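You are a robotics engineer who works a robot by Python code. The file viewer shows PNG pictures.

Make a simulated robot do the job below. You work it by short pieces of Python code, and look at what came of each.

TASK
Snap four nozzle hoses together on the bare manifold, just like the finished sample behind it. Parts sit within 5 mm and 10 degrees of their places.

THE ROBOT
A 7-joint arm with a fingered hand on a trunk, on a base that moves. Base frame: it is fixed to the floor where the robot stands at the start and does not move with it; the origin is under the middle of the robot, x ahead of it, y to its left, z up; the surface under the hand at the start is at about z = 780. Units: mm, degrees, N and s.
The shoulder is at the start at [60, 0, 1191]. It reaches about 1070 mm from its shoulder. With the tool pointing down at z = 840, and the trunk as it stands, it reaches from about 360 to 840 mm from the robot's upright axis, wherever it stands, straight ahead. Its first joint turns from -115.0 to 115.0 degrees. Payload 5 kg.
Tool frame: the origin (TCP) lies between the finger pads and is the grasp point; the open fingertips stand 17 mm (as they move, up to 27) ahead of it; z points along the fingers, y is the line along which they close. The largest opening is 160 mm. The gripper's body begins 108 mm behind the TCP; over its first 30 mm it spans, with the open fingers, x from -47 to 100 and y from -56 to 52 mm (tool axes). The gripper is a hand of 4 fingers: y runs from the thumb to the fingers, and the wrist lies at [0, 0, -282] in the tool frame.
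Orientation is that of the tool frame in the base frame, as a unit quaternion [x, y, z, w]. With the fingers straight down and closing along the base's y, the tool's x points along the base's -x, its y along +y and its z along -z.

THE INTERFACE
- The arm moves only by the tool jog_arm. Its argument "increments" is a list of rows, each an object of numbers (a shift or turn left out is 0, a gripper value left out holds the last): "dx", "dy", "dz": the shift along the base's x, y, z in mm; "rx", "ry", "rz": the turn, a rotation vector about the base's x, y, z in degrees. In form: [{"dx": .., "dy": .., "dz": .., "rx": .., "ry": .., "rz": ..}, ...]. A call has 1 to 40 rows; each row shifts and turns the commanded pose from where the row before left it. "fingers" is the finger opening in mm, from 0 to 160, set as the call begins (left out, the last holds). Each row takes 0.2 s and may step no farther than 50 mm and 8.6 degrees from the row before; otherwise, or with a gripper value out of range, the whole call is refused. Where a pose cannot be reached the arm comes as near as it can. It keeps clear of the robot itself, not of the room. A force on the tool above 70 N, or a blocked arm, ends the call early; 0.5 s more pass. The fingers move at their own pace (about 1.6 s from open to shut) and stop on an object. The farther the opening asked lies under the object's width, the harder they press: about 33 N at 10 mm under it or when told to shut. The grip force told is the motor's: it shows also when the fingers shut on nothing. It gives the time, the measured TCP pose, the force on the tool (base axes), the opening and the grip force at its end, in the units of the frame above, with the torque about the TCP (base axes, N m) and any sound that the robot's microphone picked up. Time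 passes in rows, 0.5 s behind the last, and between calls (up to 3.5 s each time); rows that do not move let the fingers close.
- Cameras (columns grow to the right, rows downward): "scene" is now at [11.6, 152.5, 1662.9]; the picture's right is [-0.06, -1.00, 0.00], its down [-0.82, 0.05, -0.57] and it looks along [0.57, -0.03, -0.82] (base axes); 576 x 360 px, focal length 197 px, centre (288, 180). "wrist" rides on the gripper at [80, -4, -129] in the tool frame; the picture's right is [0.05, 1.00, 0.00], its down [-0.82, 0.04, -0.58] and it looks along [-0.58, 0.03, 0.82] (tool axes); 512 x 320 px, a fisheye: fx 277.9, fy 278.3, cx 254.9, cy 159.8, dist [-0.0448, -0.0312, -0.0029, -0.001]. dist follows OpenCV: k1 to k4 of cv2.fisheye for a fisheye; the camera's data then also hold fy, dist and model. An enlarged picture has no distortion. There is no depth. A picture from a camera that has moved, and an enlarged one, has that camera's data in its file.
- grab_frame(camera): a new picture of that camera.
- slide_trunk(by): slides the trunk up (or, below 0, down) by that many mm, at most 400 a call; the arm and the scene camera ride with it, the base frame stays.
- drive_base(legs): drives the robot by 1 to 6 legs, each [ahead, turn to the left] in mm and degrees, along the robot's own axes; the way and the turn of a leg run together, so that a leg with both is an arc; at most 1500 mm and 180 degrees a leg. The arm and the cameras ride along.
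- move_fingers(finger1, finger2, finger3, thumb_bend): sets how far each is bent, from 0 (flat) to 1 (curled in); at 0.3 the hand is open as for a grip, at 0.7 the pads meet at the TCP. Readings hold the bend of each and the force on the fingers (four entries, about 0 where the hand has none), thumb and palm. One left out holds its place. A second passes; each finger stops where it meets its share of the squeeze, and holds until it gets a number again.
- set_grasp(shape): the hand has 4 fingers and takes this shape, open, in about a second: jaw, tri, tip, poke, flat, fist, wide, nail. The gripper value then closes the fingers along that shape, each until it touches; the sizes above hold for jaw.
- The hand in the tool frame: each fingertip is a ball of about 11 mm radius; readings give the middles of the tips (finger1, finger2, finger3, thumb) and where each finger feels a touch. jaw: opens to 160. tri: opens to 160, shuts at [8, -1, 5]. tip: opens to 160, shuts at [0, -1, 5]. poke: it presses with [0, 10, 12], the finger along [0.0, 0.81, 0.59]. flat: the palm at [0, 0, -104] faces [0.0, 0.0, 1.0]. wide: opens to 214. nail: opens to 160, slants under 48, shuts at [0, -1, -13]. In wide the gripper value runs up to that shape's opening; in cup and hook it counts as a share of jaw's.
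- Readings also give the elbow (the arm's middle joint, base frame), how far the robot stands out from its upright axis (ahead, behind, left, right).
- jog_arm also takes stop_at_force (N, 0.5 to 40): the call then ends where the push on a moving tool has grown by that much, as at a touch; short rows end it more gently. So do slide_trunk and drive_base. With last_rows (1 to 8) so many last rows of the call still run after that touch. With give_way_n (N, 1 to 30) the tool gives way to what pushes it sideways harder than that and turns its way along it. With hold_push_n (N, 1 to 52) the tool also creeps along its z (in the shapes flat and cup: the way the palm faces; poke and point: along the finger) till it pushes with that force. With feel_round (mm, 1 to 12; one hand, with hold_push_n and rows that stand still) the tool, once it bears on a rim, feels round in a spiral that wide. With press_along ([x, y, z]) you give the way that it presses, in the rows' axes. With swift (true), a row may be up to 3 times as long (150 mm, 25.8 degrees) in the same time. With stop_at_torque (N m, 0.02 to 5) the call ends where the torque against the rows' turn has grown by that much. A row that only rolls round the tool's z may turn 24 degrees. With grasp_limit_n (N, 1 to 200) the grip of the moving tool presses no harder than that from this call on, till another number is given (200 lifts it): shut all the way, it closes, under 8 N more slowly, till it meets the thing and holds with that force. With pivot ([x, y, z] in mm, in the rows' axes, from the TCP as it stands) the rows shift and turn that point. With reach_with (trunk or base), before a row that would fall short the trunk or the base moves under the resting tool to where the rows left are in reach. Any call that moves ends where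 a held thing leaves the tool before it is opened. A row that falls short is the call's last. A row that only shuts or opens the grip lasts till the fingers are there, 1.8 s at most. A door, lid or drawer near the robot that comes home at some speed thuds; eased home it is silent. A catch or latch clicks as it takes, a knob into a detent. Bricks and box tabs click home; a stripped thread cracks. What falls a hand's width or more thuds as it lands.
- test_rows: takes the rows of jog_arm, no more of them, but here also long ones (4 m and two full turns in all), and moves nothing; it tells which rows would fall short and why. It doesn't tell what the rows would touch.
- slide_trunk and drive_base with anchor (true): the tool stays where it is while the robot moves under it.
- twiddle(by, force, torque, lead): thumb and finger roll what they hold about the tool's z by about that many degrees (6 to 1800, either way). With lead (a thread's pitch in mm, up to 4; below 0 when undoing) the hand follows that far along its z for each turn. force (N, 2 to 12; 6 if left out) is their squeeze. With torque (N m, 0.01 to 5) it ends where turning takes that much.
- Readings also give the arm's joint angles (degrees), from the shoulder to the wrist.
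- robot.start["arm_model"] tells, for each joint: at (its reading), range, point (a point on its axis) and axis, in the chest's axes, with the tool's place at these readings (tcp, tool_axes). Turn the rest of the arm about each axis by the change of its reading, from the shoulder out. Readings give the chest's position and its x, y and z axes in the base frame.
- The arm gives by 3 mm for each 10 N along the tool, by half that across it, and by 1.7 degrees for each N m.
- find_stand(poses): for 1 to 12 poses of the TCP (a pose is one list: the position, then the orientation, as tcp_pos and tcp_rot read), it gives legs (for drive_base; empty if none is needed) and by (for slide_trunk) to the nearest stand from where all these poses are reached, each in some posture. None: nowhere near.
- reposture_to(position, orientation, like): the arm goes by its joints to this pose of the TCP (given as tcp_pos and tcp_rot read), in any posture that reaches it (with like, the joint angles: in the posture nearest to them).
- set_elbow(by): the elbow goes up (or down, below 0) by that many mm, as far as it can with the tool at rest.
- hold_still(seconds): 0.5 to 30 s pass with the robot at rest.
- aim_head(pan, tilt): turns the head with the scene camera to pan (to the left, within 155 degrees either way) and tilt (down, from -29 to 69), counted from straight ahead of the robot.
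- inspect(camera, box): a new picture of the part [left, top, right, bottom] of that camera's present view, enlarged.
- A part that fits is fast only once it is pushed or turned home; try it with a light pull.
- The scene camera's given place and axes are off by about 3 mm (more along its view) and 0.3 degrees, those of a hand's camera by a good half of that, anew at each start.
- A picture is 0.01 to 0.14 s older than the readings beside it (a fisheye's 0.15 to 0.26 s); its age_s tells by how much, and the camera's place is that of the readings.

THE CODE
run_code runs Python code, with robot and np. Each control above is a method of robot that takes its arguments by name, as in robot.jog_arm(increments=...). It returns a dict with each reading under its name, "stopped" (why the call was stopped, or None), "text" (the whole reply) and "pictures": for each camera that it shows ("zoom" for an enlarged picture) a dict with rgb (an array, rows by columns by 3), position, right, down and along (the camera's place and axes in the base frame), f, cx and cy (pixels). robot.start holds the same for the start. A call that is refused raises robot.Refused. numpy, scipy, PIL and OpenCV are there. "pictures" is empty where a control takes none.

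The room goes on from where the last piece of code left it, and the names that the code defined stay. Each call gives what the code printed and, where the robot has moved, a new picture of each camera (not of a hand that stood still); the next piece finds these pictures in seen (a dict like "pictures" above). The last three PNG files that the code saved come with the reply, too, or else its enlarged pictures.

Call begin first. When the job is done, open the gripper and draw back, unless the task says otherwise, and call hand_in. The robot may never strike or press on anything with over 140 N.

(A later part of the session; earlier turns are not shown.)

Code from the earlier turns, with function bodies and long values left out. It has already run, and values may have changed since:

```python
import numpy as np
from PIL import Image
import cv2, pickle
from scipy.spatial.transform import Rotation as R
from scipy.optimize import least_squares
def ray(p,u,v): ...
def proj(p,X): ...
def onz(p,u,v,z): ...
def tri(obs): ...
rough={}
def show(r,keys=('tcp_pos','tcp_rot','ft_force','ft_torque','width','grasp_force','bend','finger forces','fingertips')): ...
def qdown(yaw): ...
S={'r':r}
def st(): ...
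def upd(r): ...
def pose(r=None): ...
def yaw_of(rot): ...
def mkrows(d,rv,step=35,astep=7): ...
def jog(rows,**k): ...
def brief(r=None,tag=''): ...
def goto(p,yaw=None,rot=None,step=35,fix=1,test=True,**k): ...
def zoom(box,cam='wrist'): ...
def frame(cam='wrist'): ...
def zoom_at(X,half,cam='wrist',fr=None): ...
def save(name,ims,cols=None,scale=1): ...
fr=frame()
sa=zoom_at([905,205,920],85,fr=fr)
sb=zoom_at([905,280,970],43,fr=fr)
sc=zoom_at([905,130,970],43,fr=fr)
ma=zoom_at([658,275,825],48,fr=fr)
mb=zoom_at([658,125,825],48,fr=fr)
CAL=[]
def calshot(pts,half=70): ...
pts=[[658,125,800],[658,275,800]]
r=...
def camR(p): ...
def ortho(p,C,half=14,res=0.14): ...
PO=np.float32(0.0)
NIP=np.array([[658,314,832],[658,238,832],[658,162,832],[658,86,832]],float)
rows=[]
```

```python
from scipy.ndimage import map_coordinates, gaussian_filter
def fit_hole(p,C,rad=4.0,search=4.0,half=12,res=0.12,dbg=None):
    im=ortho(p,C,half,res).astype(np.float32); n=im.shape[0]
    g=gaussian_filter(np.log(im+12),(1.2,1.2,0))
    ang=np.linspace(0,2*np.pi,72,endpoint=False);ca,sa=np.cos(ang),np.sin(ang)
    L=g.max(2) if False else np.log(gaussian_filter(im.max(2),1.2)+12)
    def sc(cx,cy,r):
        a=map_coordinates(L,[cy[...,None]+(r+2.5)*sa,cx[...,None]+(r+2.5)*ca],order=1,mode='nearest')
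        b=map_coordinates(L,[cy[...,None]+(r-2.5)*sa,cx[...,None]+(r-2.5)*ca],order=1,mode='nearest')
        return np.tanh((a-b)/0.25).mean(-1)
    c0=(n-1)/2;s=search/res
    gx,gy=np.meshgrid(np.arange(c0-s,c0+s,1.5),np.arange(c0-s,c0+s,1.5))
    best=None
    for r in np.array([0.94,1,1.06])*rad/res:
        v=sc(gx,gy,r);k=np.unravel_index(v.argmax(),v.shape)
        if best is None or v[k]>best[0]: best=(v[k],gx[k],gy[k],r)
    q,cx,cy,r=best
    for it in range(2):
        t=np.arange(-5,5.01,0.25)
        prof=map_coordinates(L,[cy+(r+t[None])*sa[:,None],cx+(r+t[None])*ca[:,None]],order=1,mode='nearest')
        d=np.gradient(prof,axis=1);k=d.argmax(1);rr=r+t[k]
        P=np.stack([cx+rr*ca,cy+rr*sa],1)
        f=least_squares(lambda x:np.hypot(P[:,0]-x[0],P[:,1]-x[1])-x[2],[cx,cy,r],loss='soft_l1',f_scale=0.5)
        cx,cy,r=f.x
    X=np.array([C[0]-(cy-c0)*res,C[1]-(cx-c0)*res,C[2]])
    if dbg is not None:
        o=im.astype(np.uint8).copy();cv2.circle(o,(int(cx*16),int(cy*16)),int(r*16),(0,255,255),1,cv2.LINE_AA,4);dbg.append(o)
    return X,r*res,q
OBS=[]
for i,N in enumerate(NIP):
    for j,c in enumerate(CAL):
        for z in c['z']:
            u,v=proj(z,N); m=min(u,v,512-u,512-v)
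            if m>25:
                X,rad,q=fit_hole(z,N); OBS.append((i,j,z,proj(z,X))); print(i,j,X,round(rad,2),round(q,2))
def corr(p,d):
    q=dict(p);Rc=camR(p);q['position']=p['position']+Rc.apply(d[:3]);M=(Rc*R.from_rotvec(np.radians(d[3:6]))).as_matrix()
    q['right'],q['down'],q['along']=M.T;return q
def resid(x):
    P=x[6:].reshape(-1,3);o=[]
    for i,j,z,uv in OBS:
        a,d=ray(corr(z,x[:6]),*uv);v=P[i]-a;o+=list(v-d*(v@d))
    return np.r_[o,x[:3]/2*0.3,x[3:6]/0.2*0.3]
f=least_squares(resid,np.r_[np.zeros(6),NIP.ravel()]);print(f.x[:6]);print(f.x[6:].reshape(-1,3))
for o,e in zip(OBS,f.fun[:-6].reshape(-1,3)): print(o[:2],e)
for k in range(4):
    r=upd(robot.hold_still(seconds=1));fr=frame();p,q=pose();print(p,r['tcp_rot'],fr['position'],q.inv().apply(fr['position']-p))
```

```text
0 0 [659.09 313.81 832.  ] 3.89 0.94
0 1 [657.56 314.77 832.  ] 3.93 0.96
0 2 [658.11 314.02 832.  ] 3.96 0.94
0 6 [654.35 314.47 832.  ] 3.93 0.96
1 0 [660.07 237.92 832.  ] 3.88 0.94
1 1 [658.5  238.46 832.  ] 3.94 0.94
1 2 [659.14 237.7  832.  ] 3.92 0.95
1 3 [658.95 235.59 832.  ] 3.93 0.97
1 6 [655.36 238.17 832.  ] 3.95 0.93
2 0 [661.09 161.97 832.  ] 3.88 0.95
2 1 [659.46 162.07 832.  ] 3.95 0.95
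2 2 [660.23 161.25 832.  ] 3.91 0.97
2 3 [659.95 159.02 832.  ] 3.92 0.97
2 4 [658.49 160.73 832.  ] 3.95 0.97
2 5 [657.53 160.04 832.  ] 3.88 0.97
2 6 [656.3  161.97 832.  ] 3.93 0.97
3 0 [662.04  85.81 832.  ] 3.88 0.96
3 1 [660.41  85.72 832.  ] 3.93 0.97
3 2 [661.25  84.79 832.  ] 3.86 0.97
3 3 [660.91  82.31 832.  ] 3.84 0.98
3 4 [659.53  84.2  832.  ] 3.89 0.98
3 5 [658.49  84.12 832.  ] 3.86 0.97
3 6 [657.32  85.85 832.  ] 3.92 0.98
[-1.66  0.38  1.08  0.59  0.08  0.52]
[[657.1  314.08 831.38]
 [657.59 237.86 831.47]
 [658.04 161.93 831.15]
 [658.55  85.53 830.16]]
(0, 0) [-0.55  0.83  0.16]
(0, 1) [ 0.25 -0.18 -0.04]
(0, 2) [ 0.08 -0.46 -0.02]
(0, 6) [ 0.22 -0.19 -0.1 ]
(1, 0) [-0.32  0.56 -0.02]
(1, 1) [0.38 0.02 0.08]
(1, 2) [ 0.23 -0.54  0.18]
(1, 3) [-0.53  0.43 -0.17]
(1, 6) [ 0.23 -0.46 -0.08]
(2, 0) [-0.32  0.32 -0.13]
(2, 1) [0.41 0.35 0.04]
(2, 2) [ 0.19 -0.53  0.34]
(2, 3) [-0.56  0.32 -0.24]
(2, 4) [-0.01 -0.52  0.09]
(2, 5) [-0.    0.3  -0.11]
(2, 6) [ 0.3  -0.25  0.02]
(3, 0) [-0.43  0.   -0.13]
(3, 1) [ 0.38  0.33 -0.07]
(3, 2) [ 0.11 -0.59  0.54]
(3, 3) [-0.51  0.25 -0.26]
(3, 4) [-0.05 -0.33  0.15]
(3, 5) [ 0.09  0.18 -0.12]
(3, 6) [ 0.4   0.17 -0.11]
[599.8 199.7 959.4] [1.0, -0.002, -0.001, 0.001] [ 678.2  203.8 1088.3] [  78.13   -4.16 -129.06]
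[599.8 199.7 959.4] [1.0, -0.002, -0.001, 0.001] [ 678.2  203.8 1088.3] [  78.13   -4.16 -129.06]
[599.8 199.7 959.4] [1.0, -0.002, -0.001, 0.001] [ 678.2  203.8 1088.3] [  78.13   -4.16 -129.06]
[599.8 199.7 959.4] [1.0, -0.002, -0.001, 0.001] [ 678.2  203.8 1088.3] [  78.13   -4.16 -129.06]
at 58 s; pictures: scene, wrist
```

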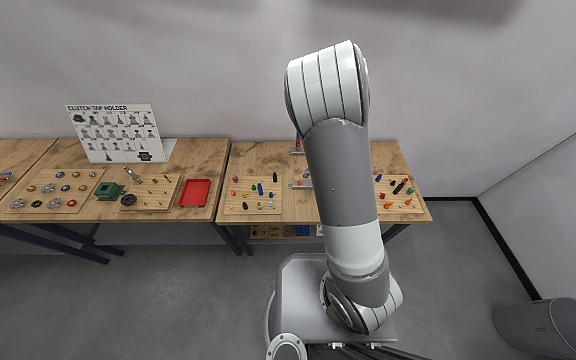

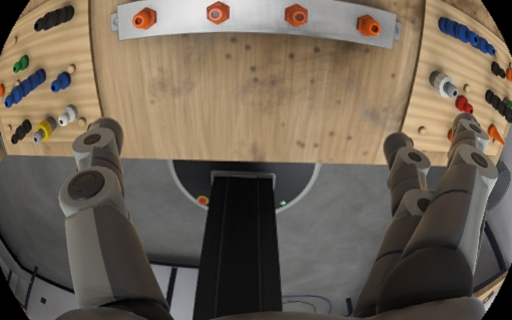

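```python
def goto(p,yaw=None,rot=None,step=35,fix=0,settle=3,**k):
    p=np.array(p,float)
    for it in range(1+fix):
        p0,q0=pose()
        if rot is not None: qt=rot
        elif yaw is not None: qt=qdown(yaw)
        else: qt=q0; rot=q0
        rv=np.degrees((qt*q0.inv()).as_rotvec())
        if it==0 and yaw is not None and rot is None:
            dy=yaw-yaw_of(q0)
            if abs(dy)>150: rv=np.array([0,0,dy])
        d=p-p0
        if it>0 and np.linalg.norm(d)<0.5 and np.linalg.norm(rv)<0.3: break
        rows=mkrows(d,rv,step)
        for i in range(0,len(rows),36):
            r=jog(rows[i:i+36]+[{}]*settle,**k)
            if r['stopped']: print('STOPPED',r['text']); return r
    return st()
def calshot(pts,half=60):
    r0=st();r=upd(robot.hold_still(seconds=0.5))
    fr=frame(); out=[]
    for X in pts:
        u,v=proj(fr,X)
        if 20<u<492 and 10<v<300:
            out.append(zoom_at(X,half,fr=fr))
    p,q=pose()
    print('  settle',p-np.array(r0['tcp_pos']),'cam in tool',q.inv().apply(fr['position']-p),np.degrees((q.inv()*camR(fr)).as_rotvec()))
    CAL.append(dict(fr=fr,z=out,tcp=pose()))
    return out
CAL0=CAL;CAL=[]
for p,y in [((600,130,900),-180),((620,270,900),-180),((640,200,1000),-180),((650,270,900),-135),((655,270,880),-90),((655,180,880),-90),((655,100,880),-90),((650,240,1000),-90),((660,150,900),-45),((660,130,880),0),((660,270,880),0),((700,200,980),0),((660,200,920),40)]:
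    r=goto(p,yaw=y);brief()
    if r['stopped']: break
    calshot(NIP)
```

```text
t 59.0 p [599.3 129.5 899.1] yaw -179.7 tilt [-0.23  0.34] F [0.58, -0.46, -0.47] T [0.0, 0.03, 0.03] w 160.0 g 0.1 stop None []
  settle [-0.1  0.3  0.3] cam in tool [  79.17   -4.4  -129.13] [-28.24 -26.84  84.25]
 t 61.2 p [619.8 270.  903.1] yaw -180.3 tilt [ 0.23 -0.23] F [-0.12, 0.63, -0.14] T [0.01, -0.01, -0.01] w 160.0 g 0.0 stop None []
  settle [ 0.  -0.3  0. ] cam in tool [  80.68   -3.59 -127.49] [-28.16 -26.71  84.04]
 t 63.4 p [640.7 199.6 997.9] yaw -180.0 tilt [-0.23 -0.11] F [-0.43, 0.1, 0.44] T [0.04, 0.01, 0.0] w 160.0 g 0.1 stop None []
  settle [-0.2 -0.2  0.1] cam in tool [  78.69   -3.84 -128.72] [-28.12 -26.64  84.05]
 t 66.0 p [650.  270.6 899.7] yaw -134.6 tilt [-0.11 -0.04] F [0.03, 0.09, -0.28] T [0.01, 0.03, -0.03] w 160.0 g 0.0 stop None []
  settle [-0.2  0.   0.2] cam in tool [  79.69   -3.38 -127.54] [-27.99 -26.56  84.02]
 t 68.6 p [654.  271.  880.8] yaw -90.1 tilt [-0.24  0.08] F [-0.02, 0.0, 0.04] T [-0.05, -0.01, 0.01] w 160.0 g 0.0 stop None []
  settle [-0.1  0.   0. ] cam in tool [  79.18   -3.26 -128.18] [-28.01 -26.72  84.23]
 t 70.4 p [656.5 178.8 879.5] yaw -90.2 tilt [ 0.32 -0.  ] F [-0.06, -0.32, -0.13] T [0.02, -0.02, -0.02] w 160.0 g 0.0 stop None []
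  settle [-0.1  0.4  0. ] cam in tool [  81.     -4.48 -129.03] [-28.16 -26.58  83.96]
 t 72.2 p [655.  100.1 879.2] yaw -90.0 tilt [-0.16  0.  ] F [0.18, 0.23, -0.15] T [0.01, -0.02, -0.02] w 160.0 g 0.0 stop None []
  settle [0.  0.3 0.1] cam in tool [  79.9    -6.56 -128.18] [-28.   -26.81  84.12]
 t 74.7 p [ 650.3  240.9 1001.4] yaw -89.7 tilt [0. 0.] F [-0.04, 0.49, 0.01] T [0.0, -0.05, 0.01] w 160.0 g 0.1 stop None []
  settle [ 0.  -0.2 -0.2] cam in tool [  80.12   -6.13 -126.98] [-28.22 -26.69  84.03]
 t 77.2 p [659.8 148.7 900. ] yaw -45.2 tilt [-0.12  0.3 ] F [-0.07, 0.08, -0.04] T [0.0, 0.0, -0.01] w 160.0 g 0.2 stop None []
  settle [-0.1  0.3  0.2] cam in tool [  82.39   -5.63 -127.68] [-28.09 -26.82  84.05]
 t 79.8 p [661.4 130.6 878. ] yaw 0.0 tilt [0.11 0.23] F [-0.36, 0.22, -0.31] T [-0.01, -0.02, 0.0] w 160.0 g 0.1 stop None []
  settle [-0.1  0.1  0.1] cam in tool [  81.14   -5.48 -129.69] [-28.14 -26.66  84.01]
 t 81.9 p [658.4 270.3 881. ] yaw -0.1 tilt [ 0.11 -0.11] F [0.19, 0.14, -0.25] T [-0.02, 0.0, -0.03] w 160.0 g 0.0 stop None []
  settle [ 0.  -0.3 -0.1] cam in tool [  81.23   -5.16 -127.96] [-28.2  -26.66  84.13]
 t 83.8 p [701.2 198.5 980.4] yaw -0.0 tilt [ 0.11 -0.11] F [0.05, 0.01, 0.92] T [0.0, 0.02, 0.01] w 160.0 g 0.1 stop None []
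  settle [-0.2  0.1 -0.1] cam in tool [  81.34   -4.56 -127.65] [-28.26 -26.67  84.09]
 t 86.2 p [659.8 200.5 919.5] yaw 40.1 tilt [ 0.08 -0.22] F [-0.15, -0.22, 0.11] T [0.0, 0.01, 0.01] w 160.0 g 0.0 stop None []
  settle [0.1 0.  0.1] cam in tool [  79.66   -3.85 -128.78] [-28.18 -26.57  83.99]
at 87 s; pictures: scene, wrist, 172_zoom.png, 173_zoom.png, 174_zoom.png
```

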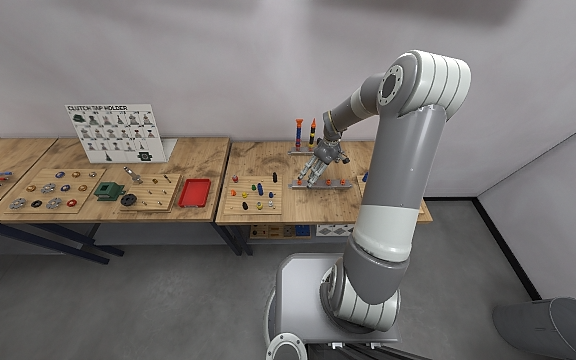

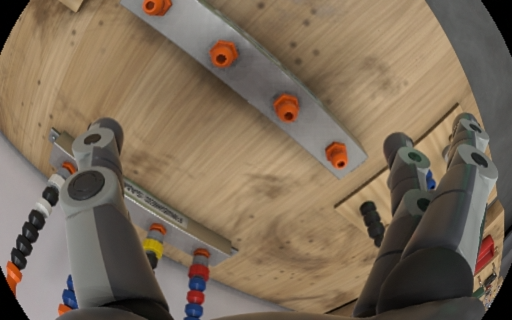

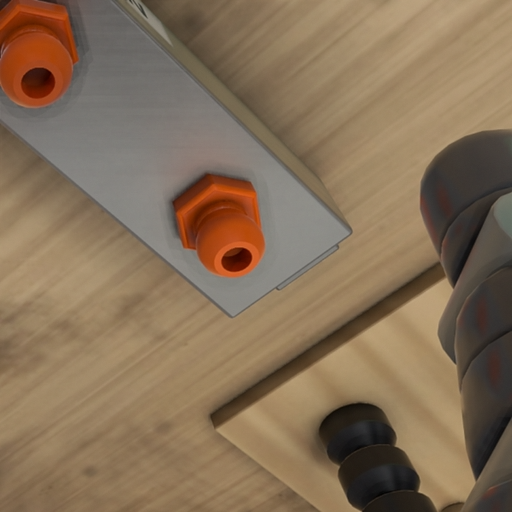

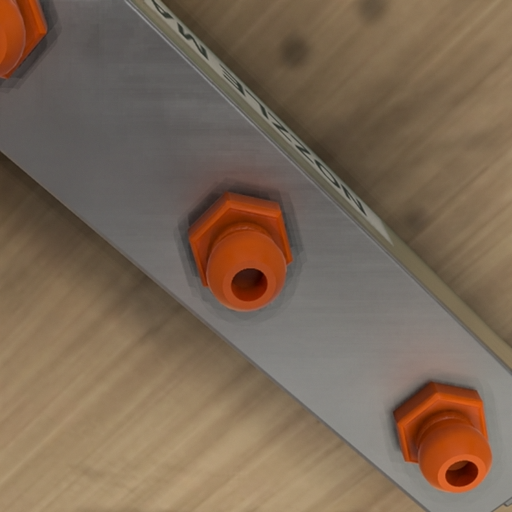

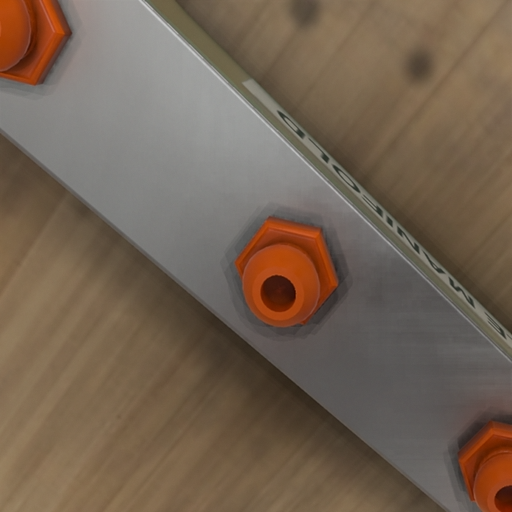

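```python
NIP=np.array([[657,314,831.5],[657.6,238,831.5],[658,162,831.5],[658.5,86,831.5]],float)
OBS=[];dbg=[]
for j,c in enumerate(CAL):
    for i,N in enumerate(NIP):
        best=None
        for z in c['z']:
            u,v=proj(z,N); m=min(u,v,512-u,512-v)
            if m>50 and (best is None or m>best[0]): best=(m,z)
        if best:
            z=best[1];X,rad,q=fit_hole(z,N,search=5)
            if q>0.85: OBS.append((i,j,z,proj(z,X)))
            else: print('bad',i,j,q)
def fitA(mode):
    def cam(z,j,x):
        if mode=='B':
            p,q=CAL[j]['tcp'];z=dict(z);z['position']=p+q.apply([80,-4.4,-128.5]);M=(q*R.from_rotvec(np.radians([-28.15,-26.68,84.07]))).as_matrix();z['right'],z['down'],z['along']=M.T
        z=corr(z,x[:6])
        if mode=='C': z['position']=z['position']
        return z
    def res(x):
        P=x[6:].reshape(-1,3);o=[]
        for i,j,z,uv in OBS:
            a,d=ray(cam(z,j,x),*uv);v=P[i]-a;o+=list(v-d*(v@d))
        return np.r_[o,x[:3]/2*0.1,x[3:6]/0.2*0.1]
    f=least_squares(res,np.r_[np.zeros(6),NIP.ravel()]);print(mode,f.x[:6],'rms',np.sqrt(np.mean(f.fun[:-6]**2)));print(f.x[6:].reshape(-1,3))
    return f
fB=fitA('B');fA=fitA('A')
for o,e in zip(OBS,fA.fun[:-6].reshape(-1,3)): print(o[:2],e)
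for c in CAL:
    fr=c['fr'];q=camR(fr)*R.from_rotvec(np.radians([-28.15,-26.68,84.07])).inv()
    print(fr['position']-q.apply([80,-4.4,-128.5]),c['tcp'][0],round(yaw_of(q),2),np.degrees(q.apply([0,0,1])[:2]),round(yaw_of(c['tcp'][1]),2),np.degrees(c['tcp'][1].apply([0,0,1])[:2]))
```

```text
bad 2 4 0.7530208
bad 3 4 0.19624813
bad 0 9 0.45001072
B [-0.3   3.64 -6.63  0.03  0.11 -0.44] rms 0.30810002409068865
[[655.98 312.92 842.7 ]
 [657.56 237.63 843.14]
 [659.07 162.51 843.58]
 [660.62  87.71 844.  ]]
A [  0.04  11.62 -16.07   0.19  -0.15  -0.  ] rms 0.5716836262106859
[[656.37 312.21 855.72]
 [657.12 237.43 855.5 ]
 [657.85 162.31 855.33]
 [658.66  86.86 854.88]]
(0, 0) [-0.14 -0.17 -0.14]
(1, 0) [-0.03  0.18  0.1 ]
(2, 0) [-0.09  0.4   0.07]
(3, 0) [-0.05  0.09 -0.02]
(0, 1) [ 0.22 -0.08 -0.07]
(1, 1) [ 0.11  0.39 -0.1 ]
(2, 1) [-0.03  0.41 -0.22]
(3, 1) [-0.05  0.3  -0.27]
(0, 2) [0.72 0.43 0.  ]
(1, 2) [ 0.59  0.86 -0.03]
(2, 2) [ 0.45  0.91 -0.23]
(3, 2) [ 0.33  0.6  -0.31]
(0, 3) [-0.67  0.21  0.14]
(1, 3) [-0.8   0.25  0.07]
(2, 3) [-0.92 -0.06  0.27]
(3, 3) [-0.87 -0.27  0.54]
(0, 4) [-0.31 -0.27  0.05]
(1, 4) [-0.32  0.15 -0.11]
(1, 5) [-0.64 -0.87  0.09]
(2, 5) [-0.88 -0.29  0.13]
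(3, 5) [-1.02  0.   -0.05]
(2, 6) [ 1.47 -0.09  0.07]
(3, 6) [ 1.51 -0.29  0.23]
(1, 7) [ 1.16 -0.59  0.21]
(2, 7) [ 1.04 -0.7   0.42]
(3, 7) [ 0.96 -0.79  0.67]
(1, 8) [ 1.51 -0.23  0.41]
(2, 8) [1.44 0.01 0.43]
(3, 8) [1.35 0.25 0.26]
(1, 9) [-1.17  0.19 -0.41]
(2, 9) [-1.47  0.13 -0.65]
(3, 9) [-1.85 -0.07 -0.85]
(0, 10) [0.75 0.16 0.39]
(1, 10) [0.6  0.25 0.24]
(2, 10) [0.49 0.23 0.09]
(3, 10) [ 0.38  0.32 -0.15]
(0, 11) [-0.39  0.16  0.01]
(1, 11) [-0.52  0.08 -0.06]
(2, 11) [-0.64 -0.07 -0.08]
(3, 11) [-0.71 -0.14 -0.05]
(0, 12) [-0.17 -0.44 -0.39]
(1, 12) [-0.49 -0.67 -0.42]
(2, 12) [-0.85 -0.87 -0.3 ]
[598.04 130.03 900.23] [599.2 129.8 899.4] -179.86 [-0.25  0.32] -179.66 [-0.12  0.34]
[620.41 268.91 902.13] [619.8 269.7 903.1] -180.44 [ 0.2  -0.09] -180.46 [ 0.23 -0.12]
[639.29 198.8  998.17] [640.5 199.4 998. ] -179.97 [-0.19 -0.11] -180.0 [-0.23 -0.11]
[650.57 269.95 898.7 ] [649.8 270.6 899.9] -134.65 [-0.02  0.12] -134.72 [-0.11 -0.04]
[654.66 270.34 880.36] [653.9 271.  880.8] -90.25 [-0.3   0.16] -90.08 [-0.24  0.08]
[656.56 180.32 879.97] [656.4 179.2 879.5] -90.03 [ 0.27 -0.03] -90.16 [ 0.24 -0.08]
[652.36 100.33 878.96] [655.  100.4 879.3] -90.1 [-0.31  0.02] -90.0 [-0.16  0.  ]
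[648.7  240.68 999.76] [ 650.3  240.7 1001.2] -89.63 [-0.05  0.02] -89.68 [-0.08  0.08]
[657.01 149.53 899.46] [659.7 149.  900.2] -45.2 [-0.17  0.18] -45.18 [-0.12  0.3 ]
[660.12 129.67 879.26] [661.3 130.7 878.1] 0.06 [0.1  0.22] 0.0 [0.11 0.23]
[657.19 269.31 880.38] [658.4 270.  880.9] -0.16 [0.13 0.06] -0.11 [ 0.11 -0.  ]
[699.79 198.61 979.54] [701.  198.6 980.3] -0.01 [ 0.17 -0.03] -0.0 [ 0.11 -0.11]
[659.53 201.3  919.82] [659.9 200.5 919.6] 40.25 [ 0.01 -0.2 ] 40.13 [ 0.08 -0.22]
at 87 s; pictures: none, as the robot has not moved
```

```python
R0=R.from_rotvec(np.radians([-28.15,-26.68,84.07]));T0=np.array([80,-4.4,-128.5])
def toolpose(z,wp=0.0,wr=0.5):
    p,q=z['tcp'];qc=camR(z)*R0.inv()
    qm=R.from_rotvec(wr*(qc*q.inv()).as_rotvec())*q
    pc=z['position']-qc.apply(T0)
    return (1-wp)*p+wp*pc,qm
def camfix(z,x,wp,wr):
    p,q=toolpose(z,wp,wr);o=dict(z);o['position']=p+q.apply(T0+np.r_[x[:2],0])
    M=(q*R.from_rotvec(np.radians(x[2:5]))*R0).as_matrix();o['right'],o['down'],o['along']=M.T;return o
def fitC(wp,wr):
    def res(x):
        P=x[5:].reshape(-1,3);o=[]
        for i,j,z,uv in OBS:
            a,d=ray(camfix(z,x,wp,wr),*uv);v=P[i]-a;o+=list(v-d*(v@d))
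        return np.r_[o]
    f=least_squares(res,np.r_[np.zeros(5),NIP.ravel()]);print(wp,wr,f.x[:5],'rms %.3f'%np.sqrt(np.mean(f.fun**2)),f.x[5:])
    return f
for wp in (0,0.25,0.5,1):
    for wr in (0,0.5,1): f=fitC(wp,wr)
f=fitC(0,0.5)
for o,e in zip(OBS,f.fun.reshape(-1,3)): print(o[:2],e,end='; ')
```

```text
0 0 [ 0.83 -0.33  0.16  0.02 -0.42] rms 0.312 [655.98 312.9  835.21 657.56 237.63 835.65 659.06 162.52 836.11 660.62  87.74 836.53]
0 0.5 [ 0.79 -0.33  0.17  0.04 -0.43] rms 0.310 [656.   312.98 835.03 657.56 237.65 835.46 659.1  162.5  835.88 660.66  87.62 836.25]
0 1 [ 0.76 -0.32  0.19  0.06 -0.44] rms 0.317 [656.02 313.06 834.86 657.56 237.66 835.27 659.13 162.47 835.66 660.71  87.51 835.97]
0.25 0 [ 0.58 -0.22  0.15  0.05 -0.28] rms 0.313 [656.08 312.69 835.46 657.45 237.58 835.76 658.74 162.49 836.08 660.09  87.59 836.31]
0.25 0.5 [ 0.55 -0.22  0.16  0.07 -0.29] rms 0.309 [656.1  312.77 835.29 657.45 237.59 835.57 658.77 162.46 835.85 660.14  87.48 836.03]
0.25 1 [ 0.52 -0.21  0.17  0.09 -0.3 ] rms 0.315 [656.12 312.85 835.11 657.45 237.61 835.38 658.8  162.43 835.63 660.19  87.37 835.76]
0.5 0 [ 0.34 -0.12  0.14  0.09 -0.14] rms 0.374 [656.17 312.48 835.71 657.34 237.52 835.86 658.41 162.46 836.05 659.56  87.44 836.1 ]
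0.5 0.5 [ 0.3  -0.11  0.15  0.1  -0.15] rms 0.370 [656.2  312.56 835.54 657.34 237.54 835.67 658.45 162.43 835.82 659.61  87.33 835.82]
0.5 1 [ 0.27 -0.11  0.16  0.12 -0.16] rms 0.374 [656.22 312.64 835.37 657.34 237.55 835.48 658.48 162.4  835.6  659.66  87.22 835.54]
1 0 [-0.16  0.1   0.12  0.15  0.13] rms 0.589 [656.36 312.06 836.22 657.13 237.41 836.06 657.76 162.39 835.98 658.51  87.14 835.66]
1 0.5 [-0.2   0.11  0.13  0.17  0.13] rms 0.585 [656.38 312.14 836.04 657.13 237.43 835.88 657.8  162.36 835.75 658.56  87.03 835.38]
1 1 [-0.23  0.11  0.14  0.19  0.12] rms 0.586 [656.41 312.22 835.87 657.13 237.44 835.69 657.83 162.33 835.53 658.61  86.92 835.1 ]
0 0.5 [ 0.79 -0.33  0.17  0.04 -0.43] rms 0.310 [656.   312.98 835.03 657.56 237.65 835.46 659.1  162.5  835.88 660.66  87.62 836.25]
(0, 0) [-0.19 -0.08 -0.05]; (1, 0) [-0.17  0.27  0.16]; (2, 0) [-0.32  0.4   0.09]; (3, 0) [-0.42  0.05  0.03]; (0, 1) [ 0.62 -0.51 -0.24]; (1, 1) [ 0.53 -0.01 -0.11]; (2, 1) [ 0.38  0.14 -0.16]; (3, 1) [ 0.28  0.1  -0.15]; (0, 2) [0.16 0.28 0.07]; (1, 2) [0.03 0.48 0.05]; (2, 2) [-0.09  0.48 -0.05]; (3, 2) [-0.29  0.34 -0.08]; (0, 3) [ 0.06  0.27 -0.04]; (1, 3) [-0.02  0.28 -0.13]; (2, 3) [-0.1   0.07 -0.04]; (3, 3) [-0.09 -0.1   0.14]; (0, 4) [ 0.33 -0.51  0.12]; (1, 4) [ 0.33 -0.19  0.14]; (1, 5) [ 0.12 -0.17  0.03]; (2, 5) [ 0.1 -0.   0. ]; (3, 5) [ 0.15  0.07 -0.06]; (2, 6) [ 0.51 -0.63  0.09]; (3, 6) [ 0.58 -0.54  0.32]; (1, 7) [-0.19 -0.37  0.1 ]; (2, 7) [-0.15 -0.37  0.19]; (3, 7) [-0.08 -0.29  0.23]; (1, 8) [ 0.18 -0.27  0.  ]; (2, 8) [0.33 0.08 0.08]; (3, 8) [ 0.53  0.5  -0.13]; (1, 9) [-0.07 -0.43 -0.32]; (2, 9) [-0.11 -0.82 -0.23]; (3, 9) [-0.25 -0.92  0.08]; (0, 10) [-0.27 -0.23 -0.19]; (1, 10) [-0.2  -0.35 -0.04]; (2, 10) [-0.14 -0.24  0.08]; (3, 10) [ 0.06  0.04 -0.01];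 (0, 11) [-0.79  0.56  0.14]; (1, 11) [-0.69  0.48 -0.02]; (2, 11) [-0.63  0.51 -0.15]; (3, 11) [-0.49  0.76 -0.37]; (0, 12) [0.08 0.23 0.2 ]; (1, 12) [0.15 0.28 0.16]; (2, 12) [0.2  0.38 0.09];
at 87 s; pictures: none, as the robot has not moved
```

```python
XC=fitC(0.15,0.5).x[:5]
def cf(z): return camfix(z,XC,0.15,0.5)
def shot_grid(pts,half=55):
    upd(robot.hold_still(seconds=0.5));fr=frame();fr['tcp']=pose();out=[]
    for X in pts:
        u,v=proj(fr,X)
        if not(30<u<482 and 10<v<290): continue
        if any(min(*proj(z,X),*(512-proj(z,X)))>70 for z in out): continue
        out.append(zoom_at(X,half,fr=fr))
    return dict(fr=cf(fr),z=[cf(z) for z in out],tcp=pose())
H0={'Cred':845,'blk3':868,'green1':826,'blue4':888,'blue1':826,'bent':850,'yel1':826,'blk2':847,'Cyel':845,'white1':826}
LP={n:np.r_[rough[n][:2],h] for n,h in H0.items()}
SL=[]
goto((650,300,980),yaw=0)
for p,y in [((600,520,960),0),((660,600,960),0),((600,600,960),-90),((600,480,960),-90),((560,550,960),-180)]:
    r=goto(p,yaw=y);brief(tag=str(r['joint angles']))
    if r['stopped']: break
    SL.append(shot_grid(list(LP.values())))
print([len(s['z']) for s in SL])
save('l0.png',SL[0]['z'],cols=3);save('l2.png',SL[2]['z'],cols=3)
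```

```text
0.15 0.5 [ 0.65 -0.26  0.17  0.06 -0.35] rms 0.301 [656.06 312.86 835.19 657.5  237.61 835.52 658.9  162.48 835.86 660.35  87.54 836.12]
[-23.7, 35.0, 11.8, 99.8, -23.4, 53.9, -64.3] t 90.8 p [599.8 522.9 959.4] yaw 0.1 tilt [-0.11 -0.  ] F [0.03, 0.35, 0.35] T [-0.02, 0.0, -0.01] w 160.0 g 0.1 stop None []
[-28.6, 46.6, 11.0, 78.5, -27.5, 65.2, -65.8] t 92.7 p [659.9 599.4 959.4] yaw -0.0 tilt [0.34 0.  ] F [0.11, 0.71, 0.22] T [0.03, -0.03, 0.04] w 160.0 g 0.1 stop None []
[-45.7, 40.4, -9.6, 89.6, -7.8, 59.2, 17.9] t 96.4 p [602.3 598.  959.6] yaw -90.2 tilt [-0.08  0.08] F [0.09, -0.05, 0.08] T [0.0, -0.02, -0.04] w 160.0 g 0.1 stop None []
[-37.2, 32.1, -10.0, 104.5, -5.9, 51.3, 10.2] t 98.5 p [597.  481.4 961.1] yaw -90.0 tilt [0.08 0.08] F [-0.4, -0.23, 0.11] T [0.01, -0.03, 0.01] w 160.0 g 0.0 stop None []
[-62.2, 37.2, -32.2, 102.9, 11.5, 55.6, 92.9] t 102.2 p [561.2 549.1 958.3] yaw -180.1 tilt [-0.23  0.11] F [-0.33, -0.04, 0.04] T [0.0, 0.0, -0.02] w 160.0 g 0.1 stop None []
[7, 5, 7, 3, 6]
at 103 s; pictures: scene, wrist, l0.png, l2.png
```

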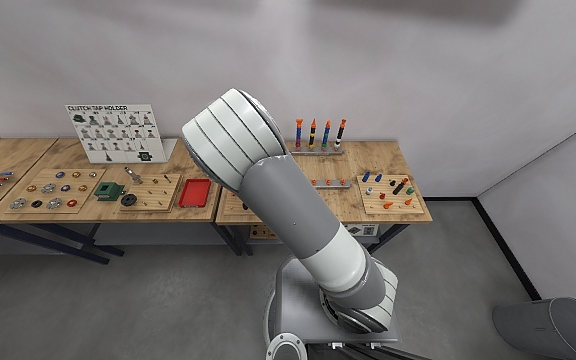

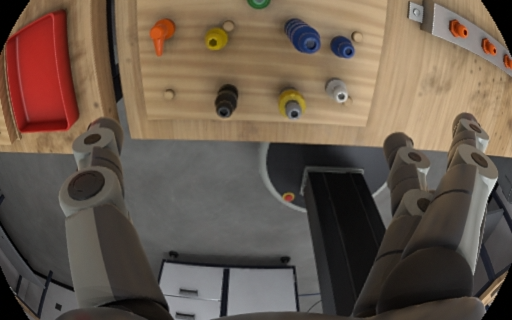

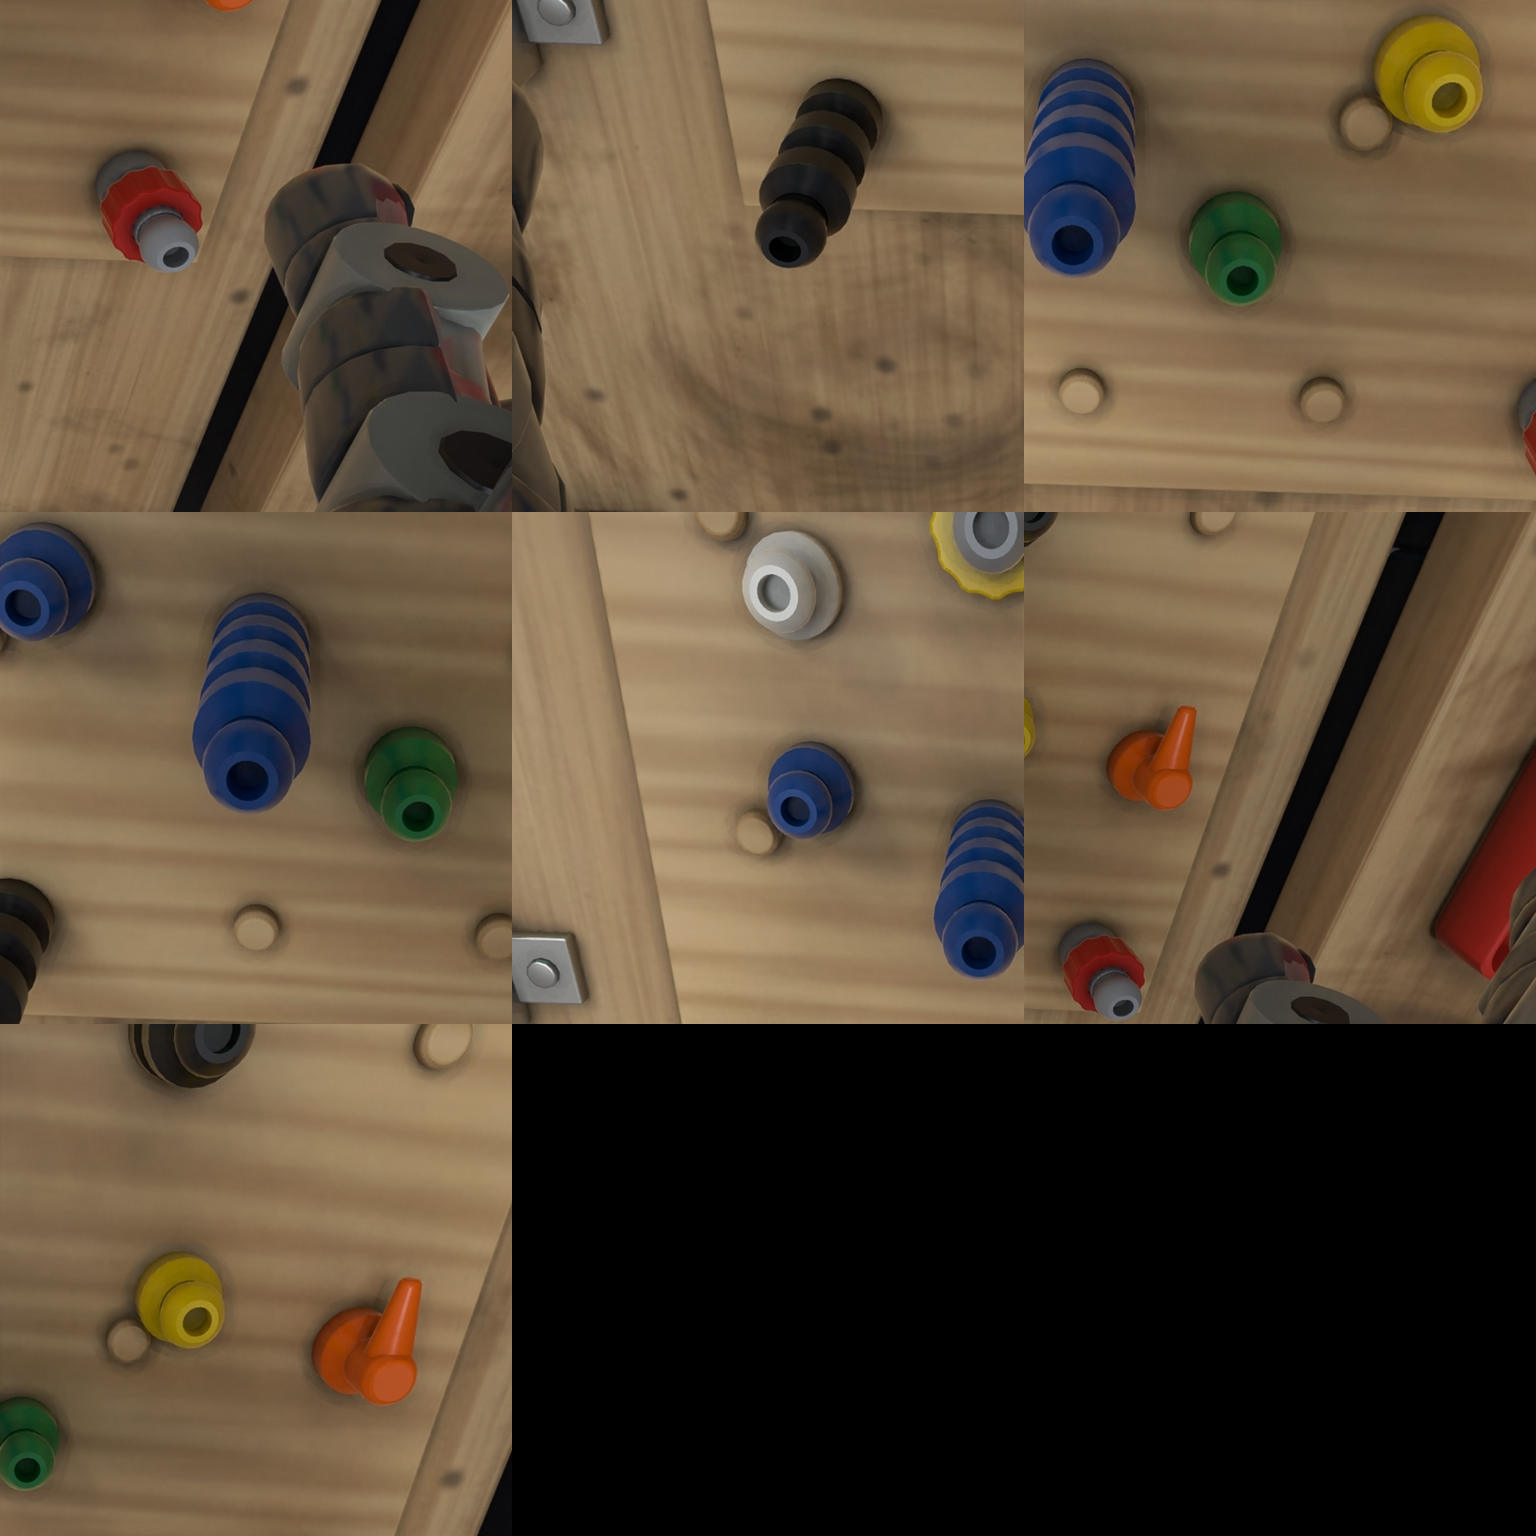

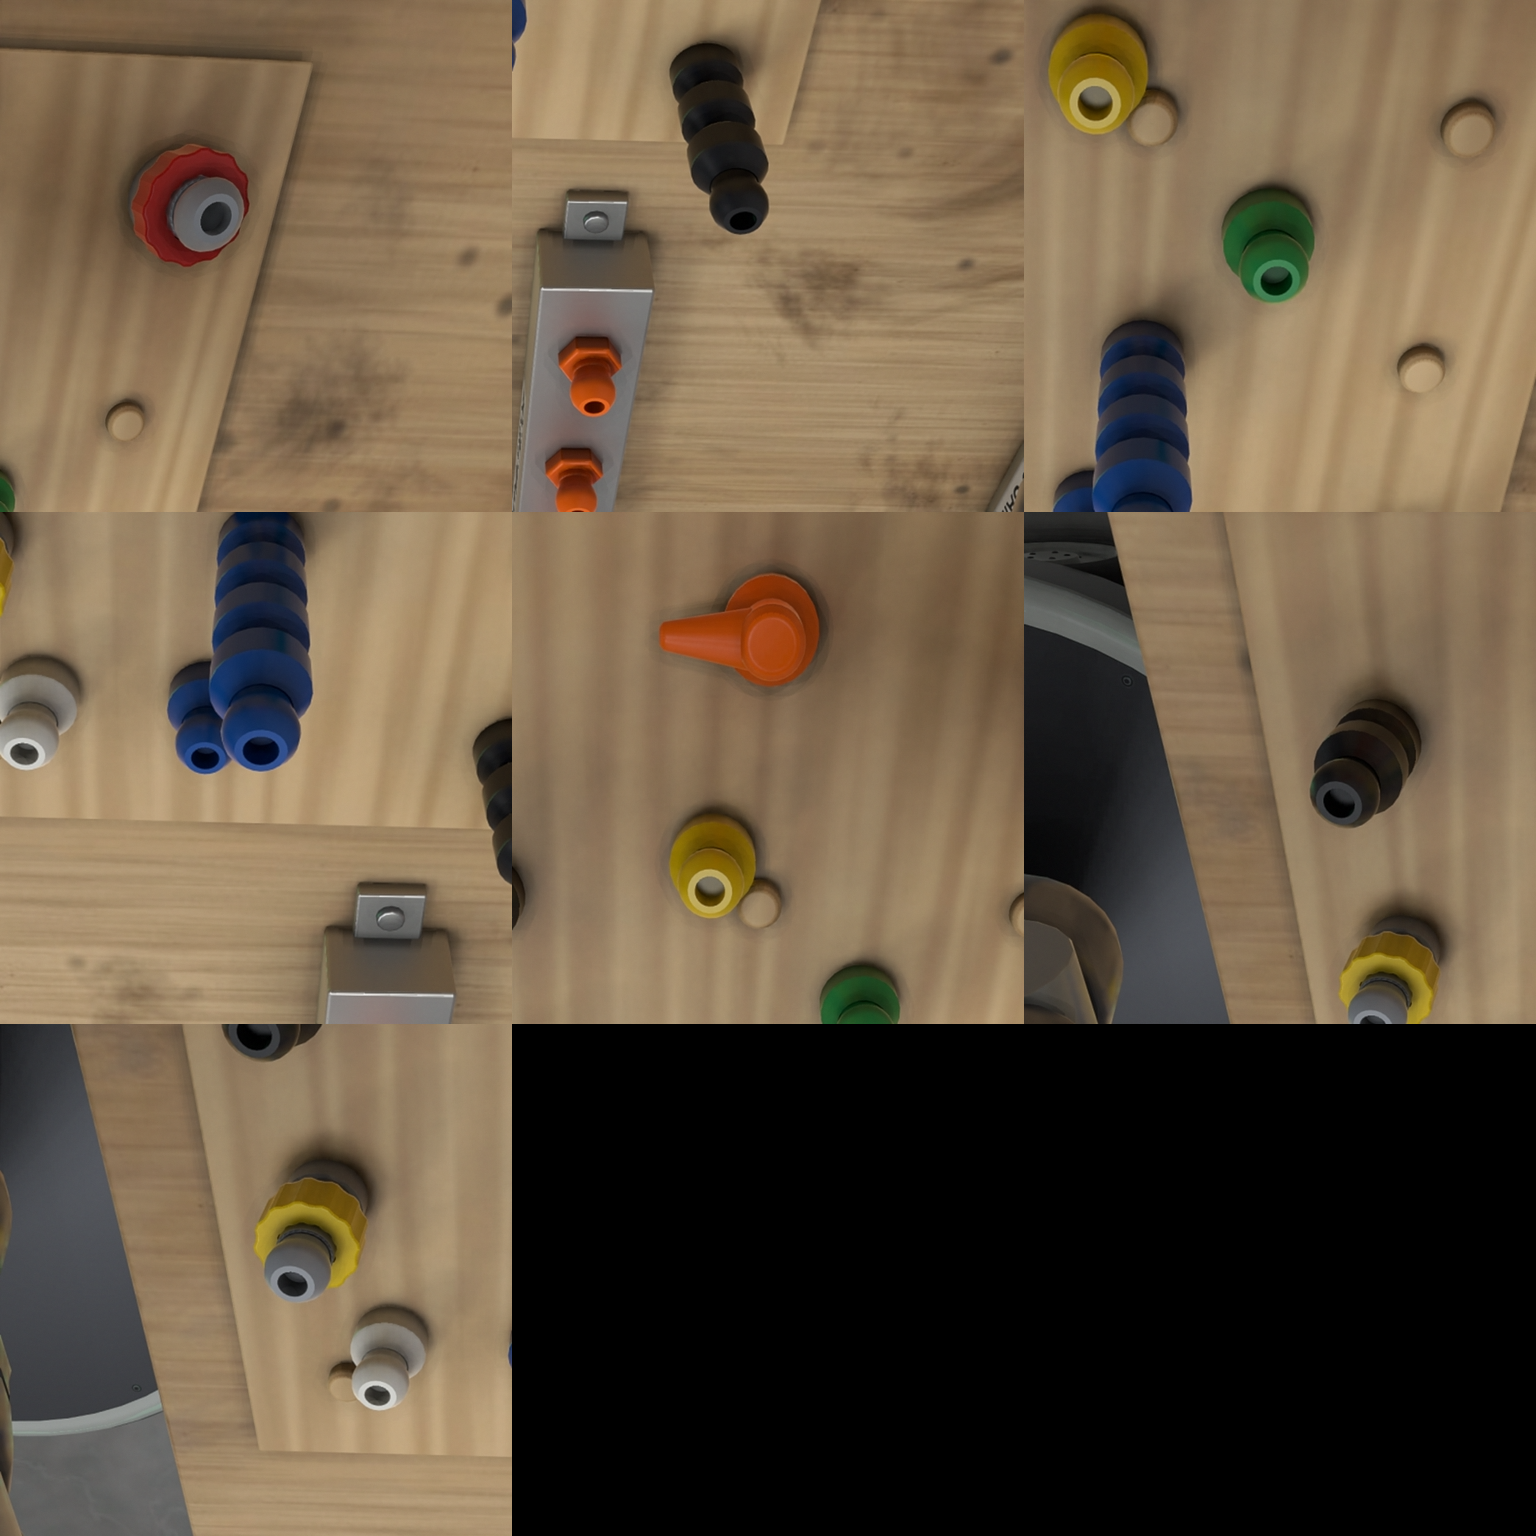

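```python
RP={'blue3':(695,-38,868),'blue2':(689,-106,847),'blk1':(662,-176,826),'blk4':(611,-176,888),'Cwhite':(613,-39,845),'red1':(586,-104,826),'Cgreen':(611,-244,845),'cone':(552,-219,850),'flare':(667,-235,840),'flat':(532,-109,838)}
RP={k:np.array(v,float) for k,v in RP.items()}
SR=[]
goto((600,200,980),yaw=-180)
for p,y in [((560,-130,960),-180),((620,-200,960),-90),((620,-80,960),-90),((670,-170,960),0),((590,-110,960),0)]:
    r=goto(p,yaw=y);brief(tag=str(r['joint angles']))
    if r['stopped']: break
    SR.append(shot_grid(list(RP.values())))
def locate(X,shots,search=9,rad=4.0,dbg=None):
    X=np.array(X,float)
    for it,(se,hf) in enumerate([(search,search+7),(3,12)]):
        obs=[]
        for s in shots:
            best=None
            for z in s['z']:
                u,v=proj(z,X); m=min(u,v,512-u,512-v)
                if m>35 and (best is None or m>best[0]): best=(m,z)
            if best:
                z=best[1];Y,r_,q=fit_hole(z,X,rad=rad,search=se,half=hf,dbg=dbg if it else None)
                if q>0.6: obs.append((z,*proj(z,Y)))
        while len(obs)>=2:
            Xn,e=tri(obs)
            if max(e)<1.3 or len(obs)==2: break
            obs.pop(int(np.argmax(e)))
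        if len(obs)<2: return X,None
        X=Xn
    return X,e
PART={}
for P,sh in ((LP,SL),(RP,SR)):
    for n,X in P.items():
        if n in('bent','cone','flare','flat'): continue
        Y,e=locate(X,sh);PART[n]=Y;print(n,X,Y,e)
save('r0.png',SR[4]['z'],cols=3,scale=0.8)
```

```text
[12.5, 38.4, -34.7, 102.2, 13.6, 56.6, 14.4] t 108.4 p [ 560.3 -128.3  957.4] yaw -180.2 tilt [0.34 0.23] F [0.73, -0.54, -0.07] T [0.01, 0.03, -0.04] w 160.0 g 0.1 stop None []
[33.6, 44.8, -10.9, 81.6, -7.6, 63.6, -64.1] t 112.1 p [ 620.5 -200.1  960.5] yaw -89.8 tilt [ 0.32 -0.16] F [0.16, -0.31, 0.19] T [-0.01, -0.03, 0.0] w 160.0 g 0.1 stop None []
[23.3, 36.1, -10.6, 97.3, -6.3, 55.3, -52.2] t 114.1 p [620.1 -80.7 960.4] yaw -89.8 tilt [0. 0.] F [-0.33, 0.65, 0.04] T [0.0, 0.01, -0.04] w 160.0 g 0.0 stop None []
[41.7, 47.7, 9.6, 75.8, -26.9, 67.0, -138.2] t 117.9 p [ 669.2 -170.9  961.3] yaw -0.2 tilt [-0.   -0.23] F [0.1, -0.65, -0.01] T [0.0, 0.0, -0.02] w 160.0 g 0.0 stop None []
[42.8, 35.1, 9.5, 99.3, -22.0, 54.2, -133.9] t 119.8 p [ 589.4 -108.2  961.1] yaw 0.2 tilt [-0.23 -0.  ] F [-0.66, 0.05, 0.08] T [-0.03, 0.02, -0.01] w 160.0 g 0.0 stop None []
Cred [678.97 660.75 845.  ] [678.97 660.75 845.  ] None
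blk3 [682.52 443.94 868.  ] [684.2  442.93 862.41] [0.27, 0.92, 0.84]
green1 [632.97 554.41 826.  ] [634.77 550.8  821.1 ] [0.03, 0.68, 1.15, 0.53]
blue4 [602.79 512.6  888.  ] [603.89 510.38 880.62] [0.35, 0.46, 0.9, 0.75]
blue1 [589.32 460.29 826.  ] [590.98 458.09 820.99] [0.15, 0.65, 1.11, 0.56]
yel1 [588.79 595.76 826.  ] [589.41 591.98 821.07] [0.65, 0.28, 1.21, 0.49]
blk2 [520.41 581.15 847.  ] [524.21 578.08 842.02] [0.67, 0.67]
Cyel [522.19 511.76 845.  ] [525.92 508.82 840.78] [0.52, 0.52]
white1 [538.67 459.72 826.  ] [540.4  456.9  820.66] [0.38, 0.98, 0.8]
blue3 [695. -38. 868.] [690.58 -38.8  861.05] [0.17, 0.34, 0.42]
blue2 [ 689. -106.  847.] [ 692.15 -108.74  840.88] [0.07, 0.4, 0.44]
blk1 [ 662. -176.  826.] [ 667.28 -181.34  820.69] [0.38, 0.23, 0.36, 0.5]
blk4 [ 611. -176.  888.] [ 613.79 -180.43  880.08] [0.51, 0.21, 0.12, 0.63, 0.32]
Cwhite [613. -39. 845.] [611.13 -40.13 838.23] [0.76, 0.53, 0.72, 0.41]
red1 [ 586. -104.  826.] [ 587.12 -105.63  820.49] [0.51, 0.38, 0.32]
Cgreen [ 611. -244.  845.] [ 615.07 -250.88  837.83] [0.92, 0.31, 0.07, 0.58, 0.49]
at 120 s; pictures: scene, wrist, r0.png
```

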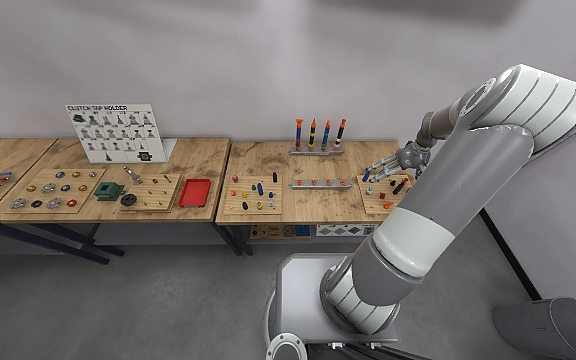

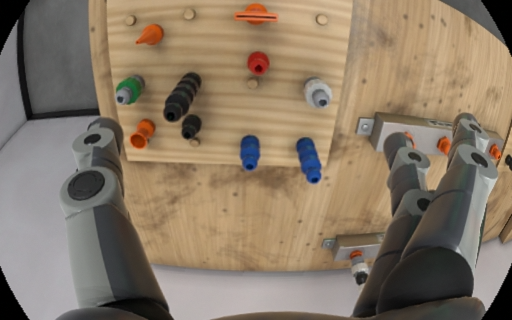

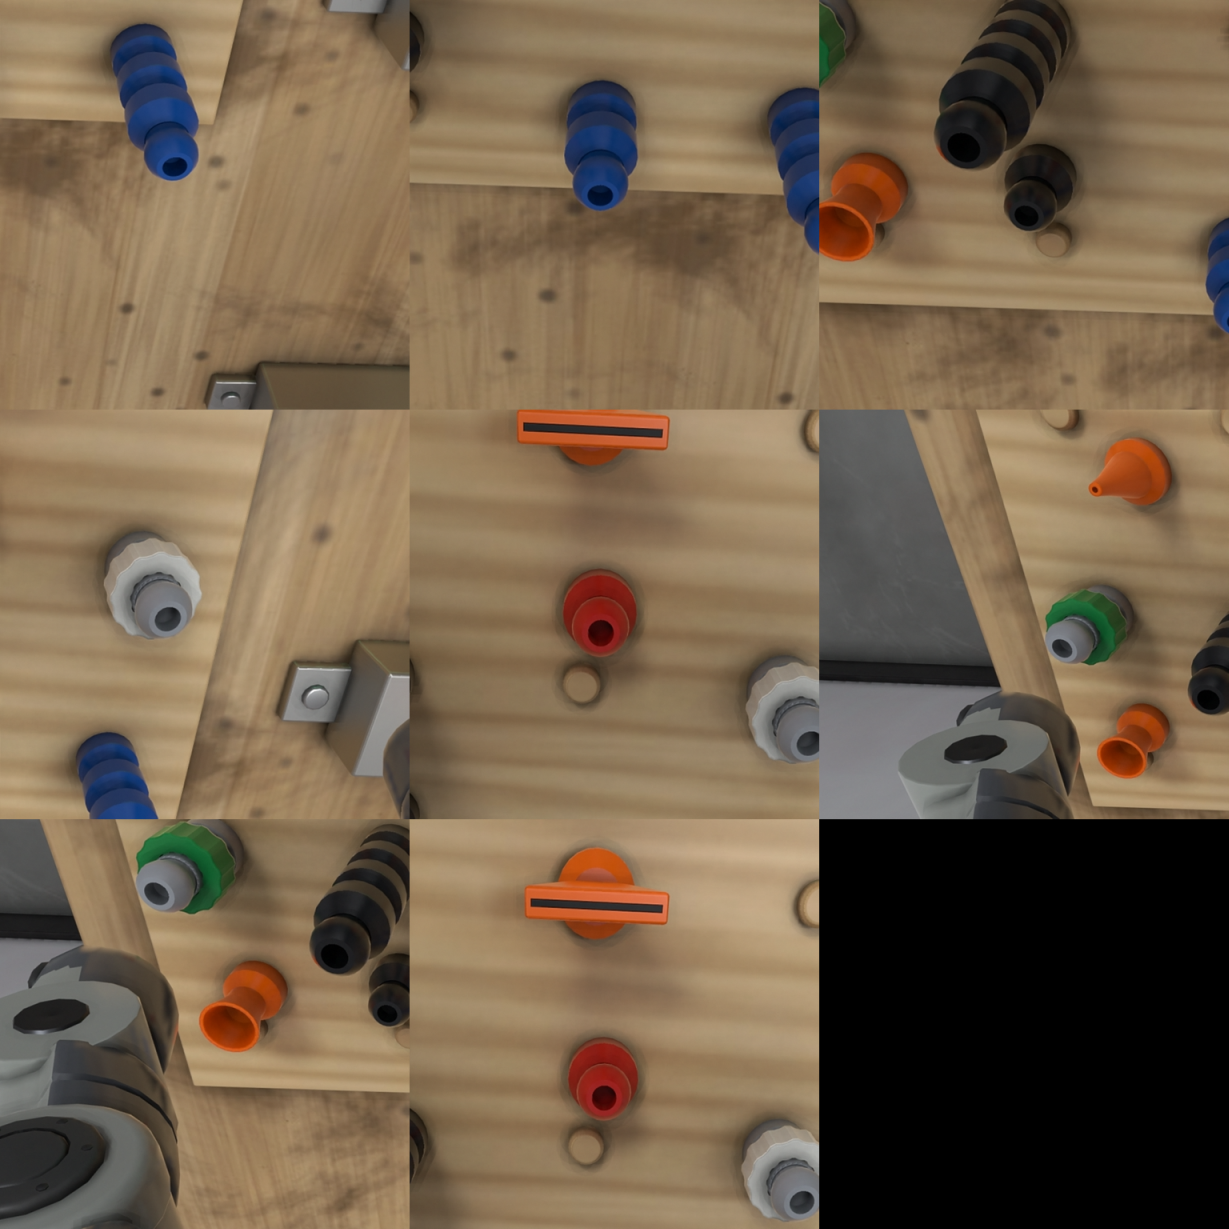

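```python
PART['Cred'],e=locate((681,656,839),SL);print(PART['Cred'],e)
goto((520,130,980),yaw=-90)
qt=R.from_euler('x',-30,degrees=True)*qdown(-90)
print('cam',qt.apply(T0),'z',qt.apply([0,0,1]))
r=goto((500,130,900),rot=qt);brief(tag=str(r['joint angles']))
r=goto((500,130,865),rot=qt);brief(tag=str(r['joint angles']))
upd(robot.hold_still(seconds=0.5));fr=frame()
SIDE={n:cf(zoom_at(np.r_[X[:2],815],32,fr=fr)) for n,X in {'Cwhite':PART['Cwhite'],'red1':PART['red1'],'blue3':PART['blue3'],'flat':RP['flat'],'cone':RP['cone'],'flare':RP['flare']}.items()}
save('side.png',list(SIDE.values()),cols=3)
```

```text
[682.   651.5  838.45] [0.77, 0.19, 0.9]
cam [ -4.4  133.53  71.28] z [ 0.   -0.5  -0.87]
[-33.0, 32.2, -26.6, 134.1, -45.4, 30.9, 36.8] t 125.4 p [499.5 129.  900.1] yaw -89.7 tilt [  0.08 -28.65] F [0.02, -0.28, -0.16] T [0.02, 0.04, 0.01] w 160.0 g 0.1 stop None []
[-33.1, 38.6, -26.3, 132.9, -44.3, 25.6, 41.6] t 126.5 p [501.5 129.9 863. ] yaw -90.3 tilt [ -0.14 -28.73] F [0.0, 0.1, -0.21] T [0.03, 0.04, 0.01] w 160.0 g 0.0 stop None []
at 127 s; pictures: scene, wrist, side.png
```

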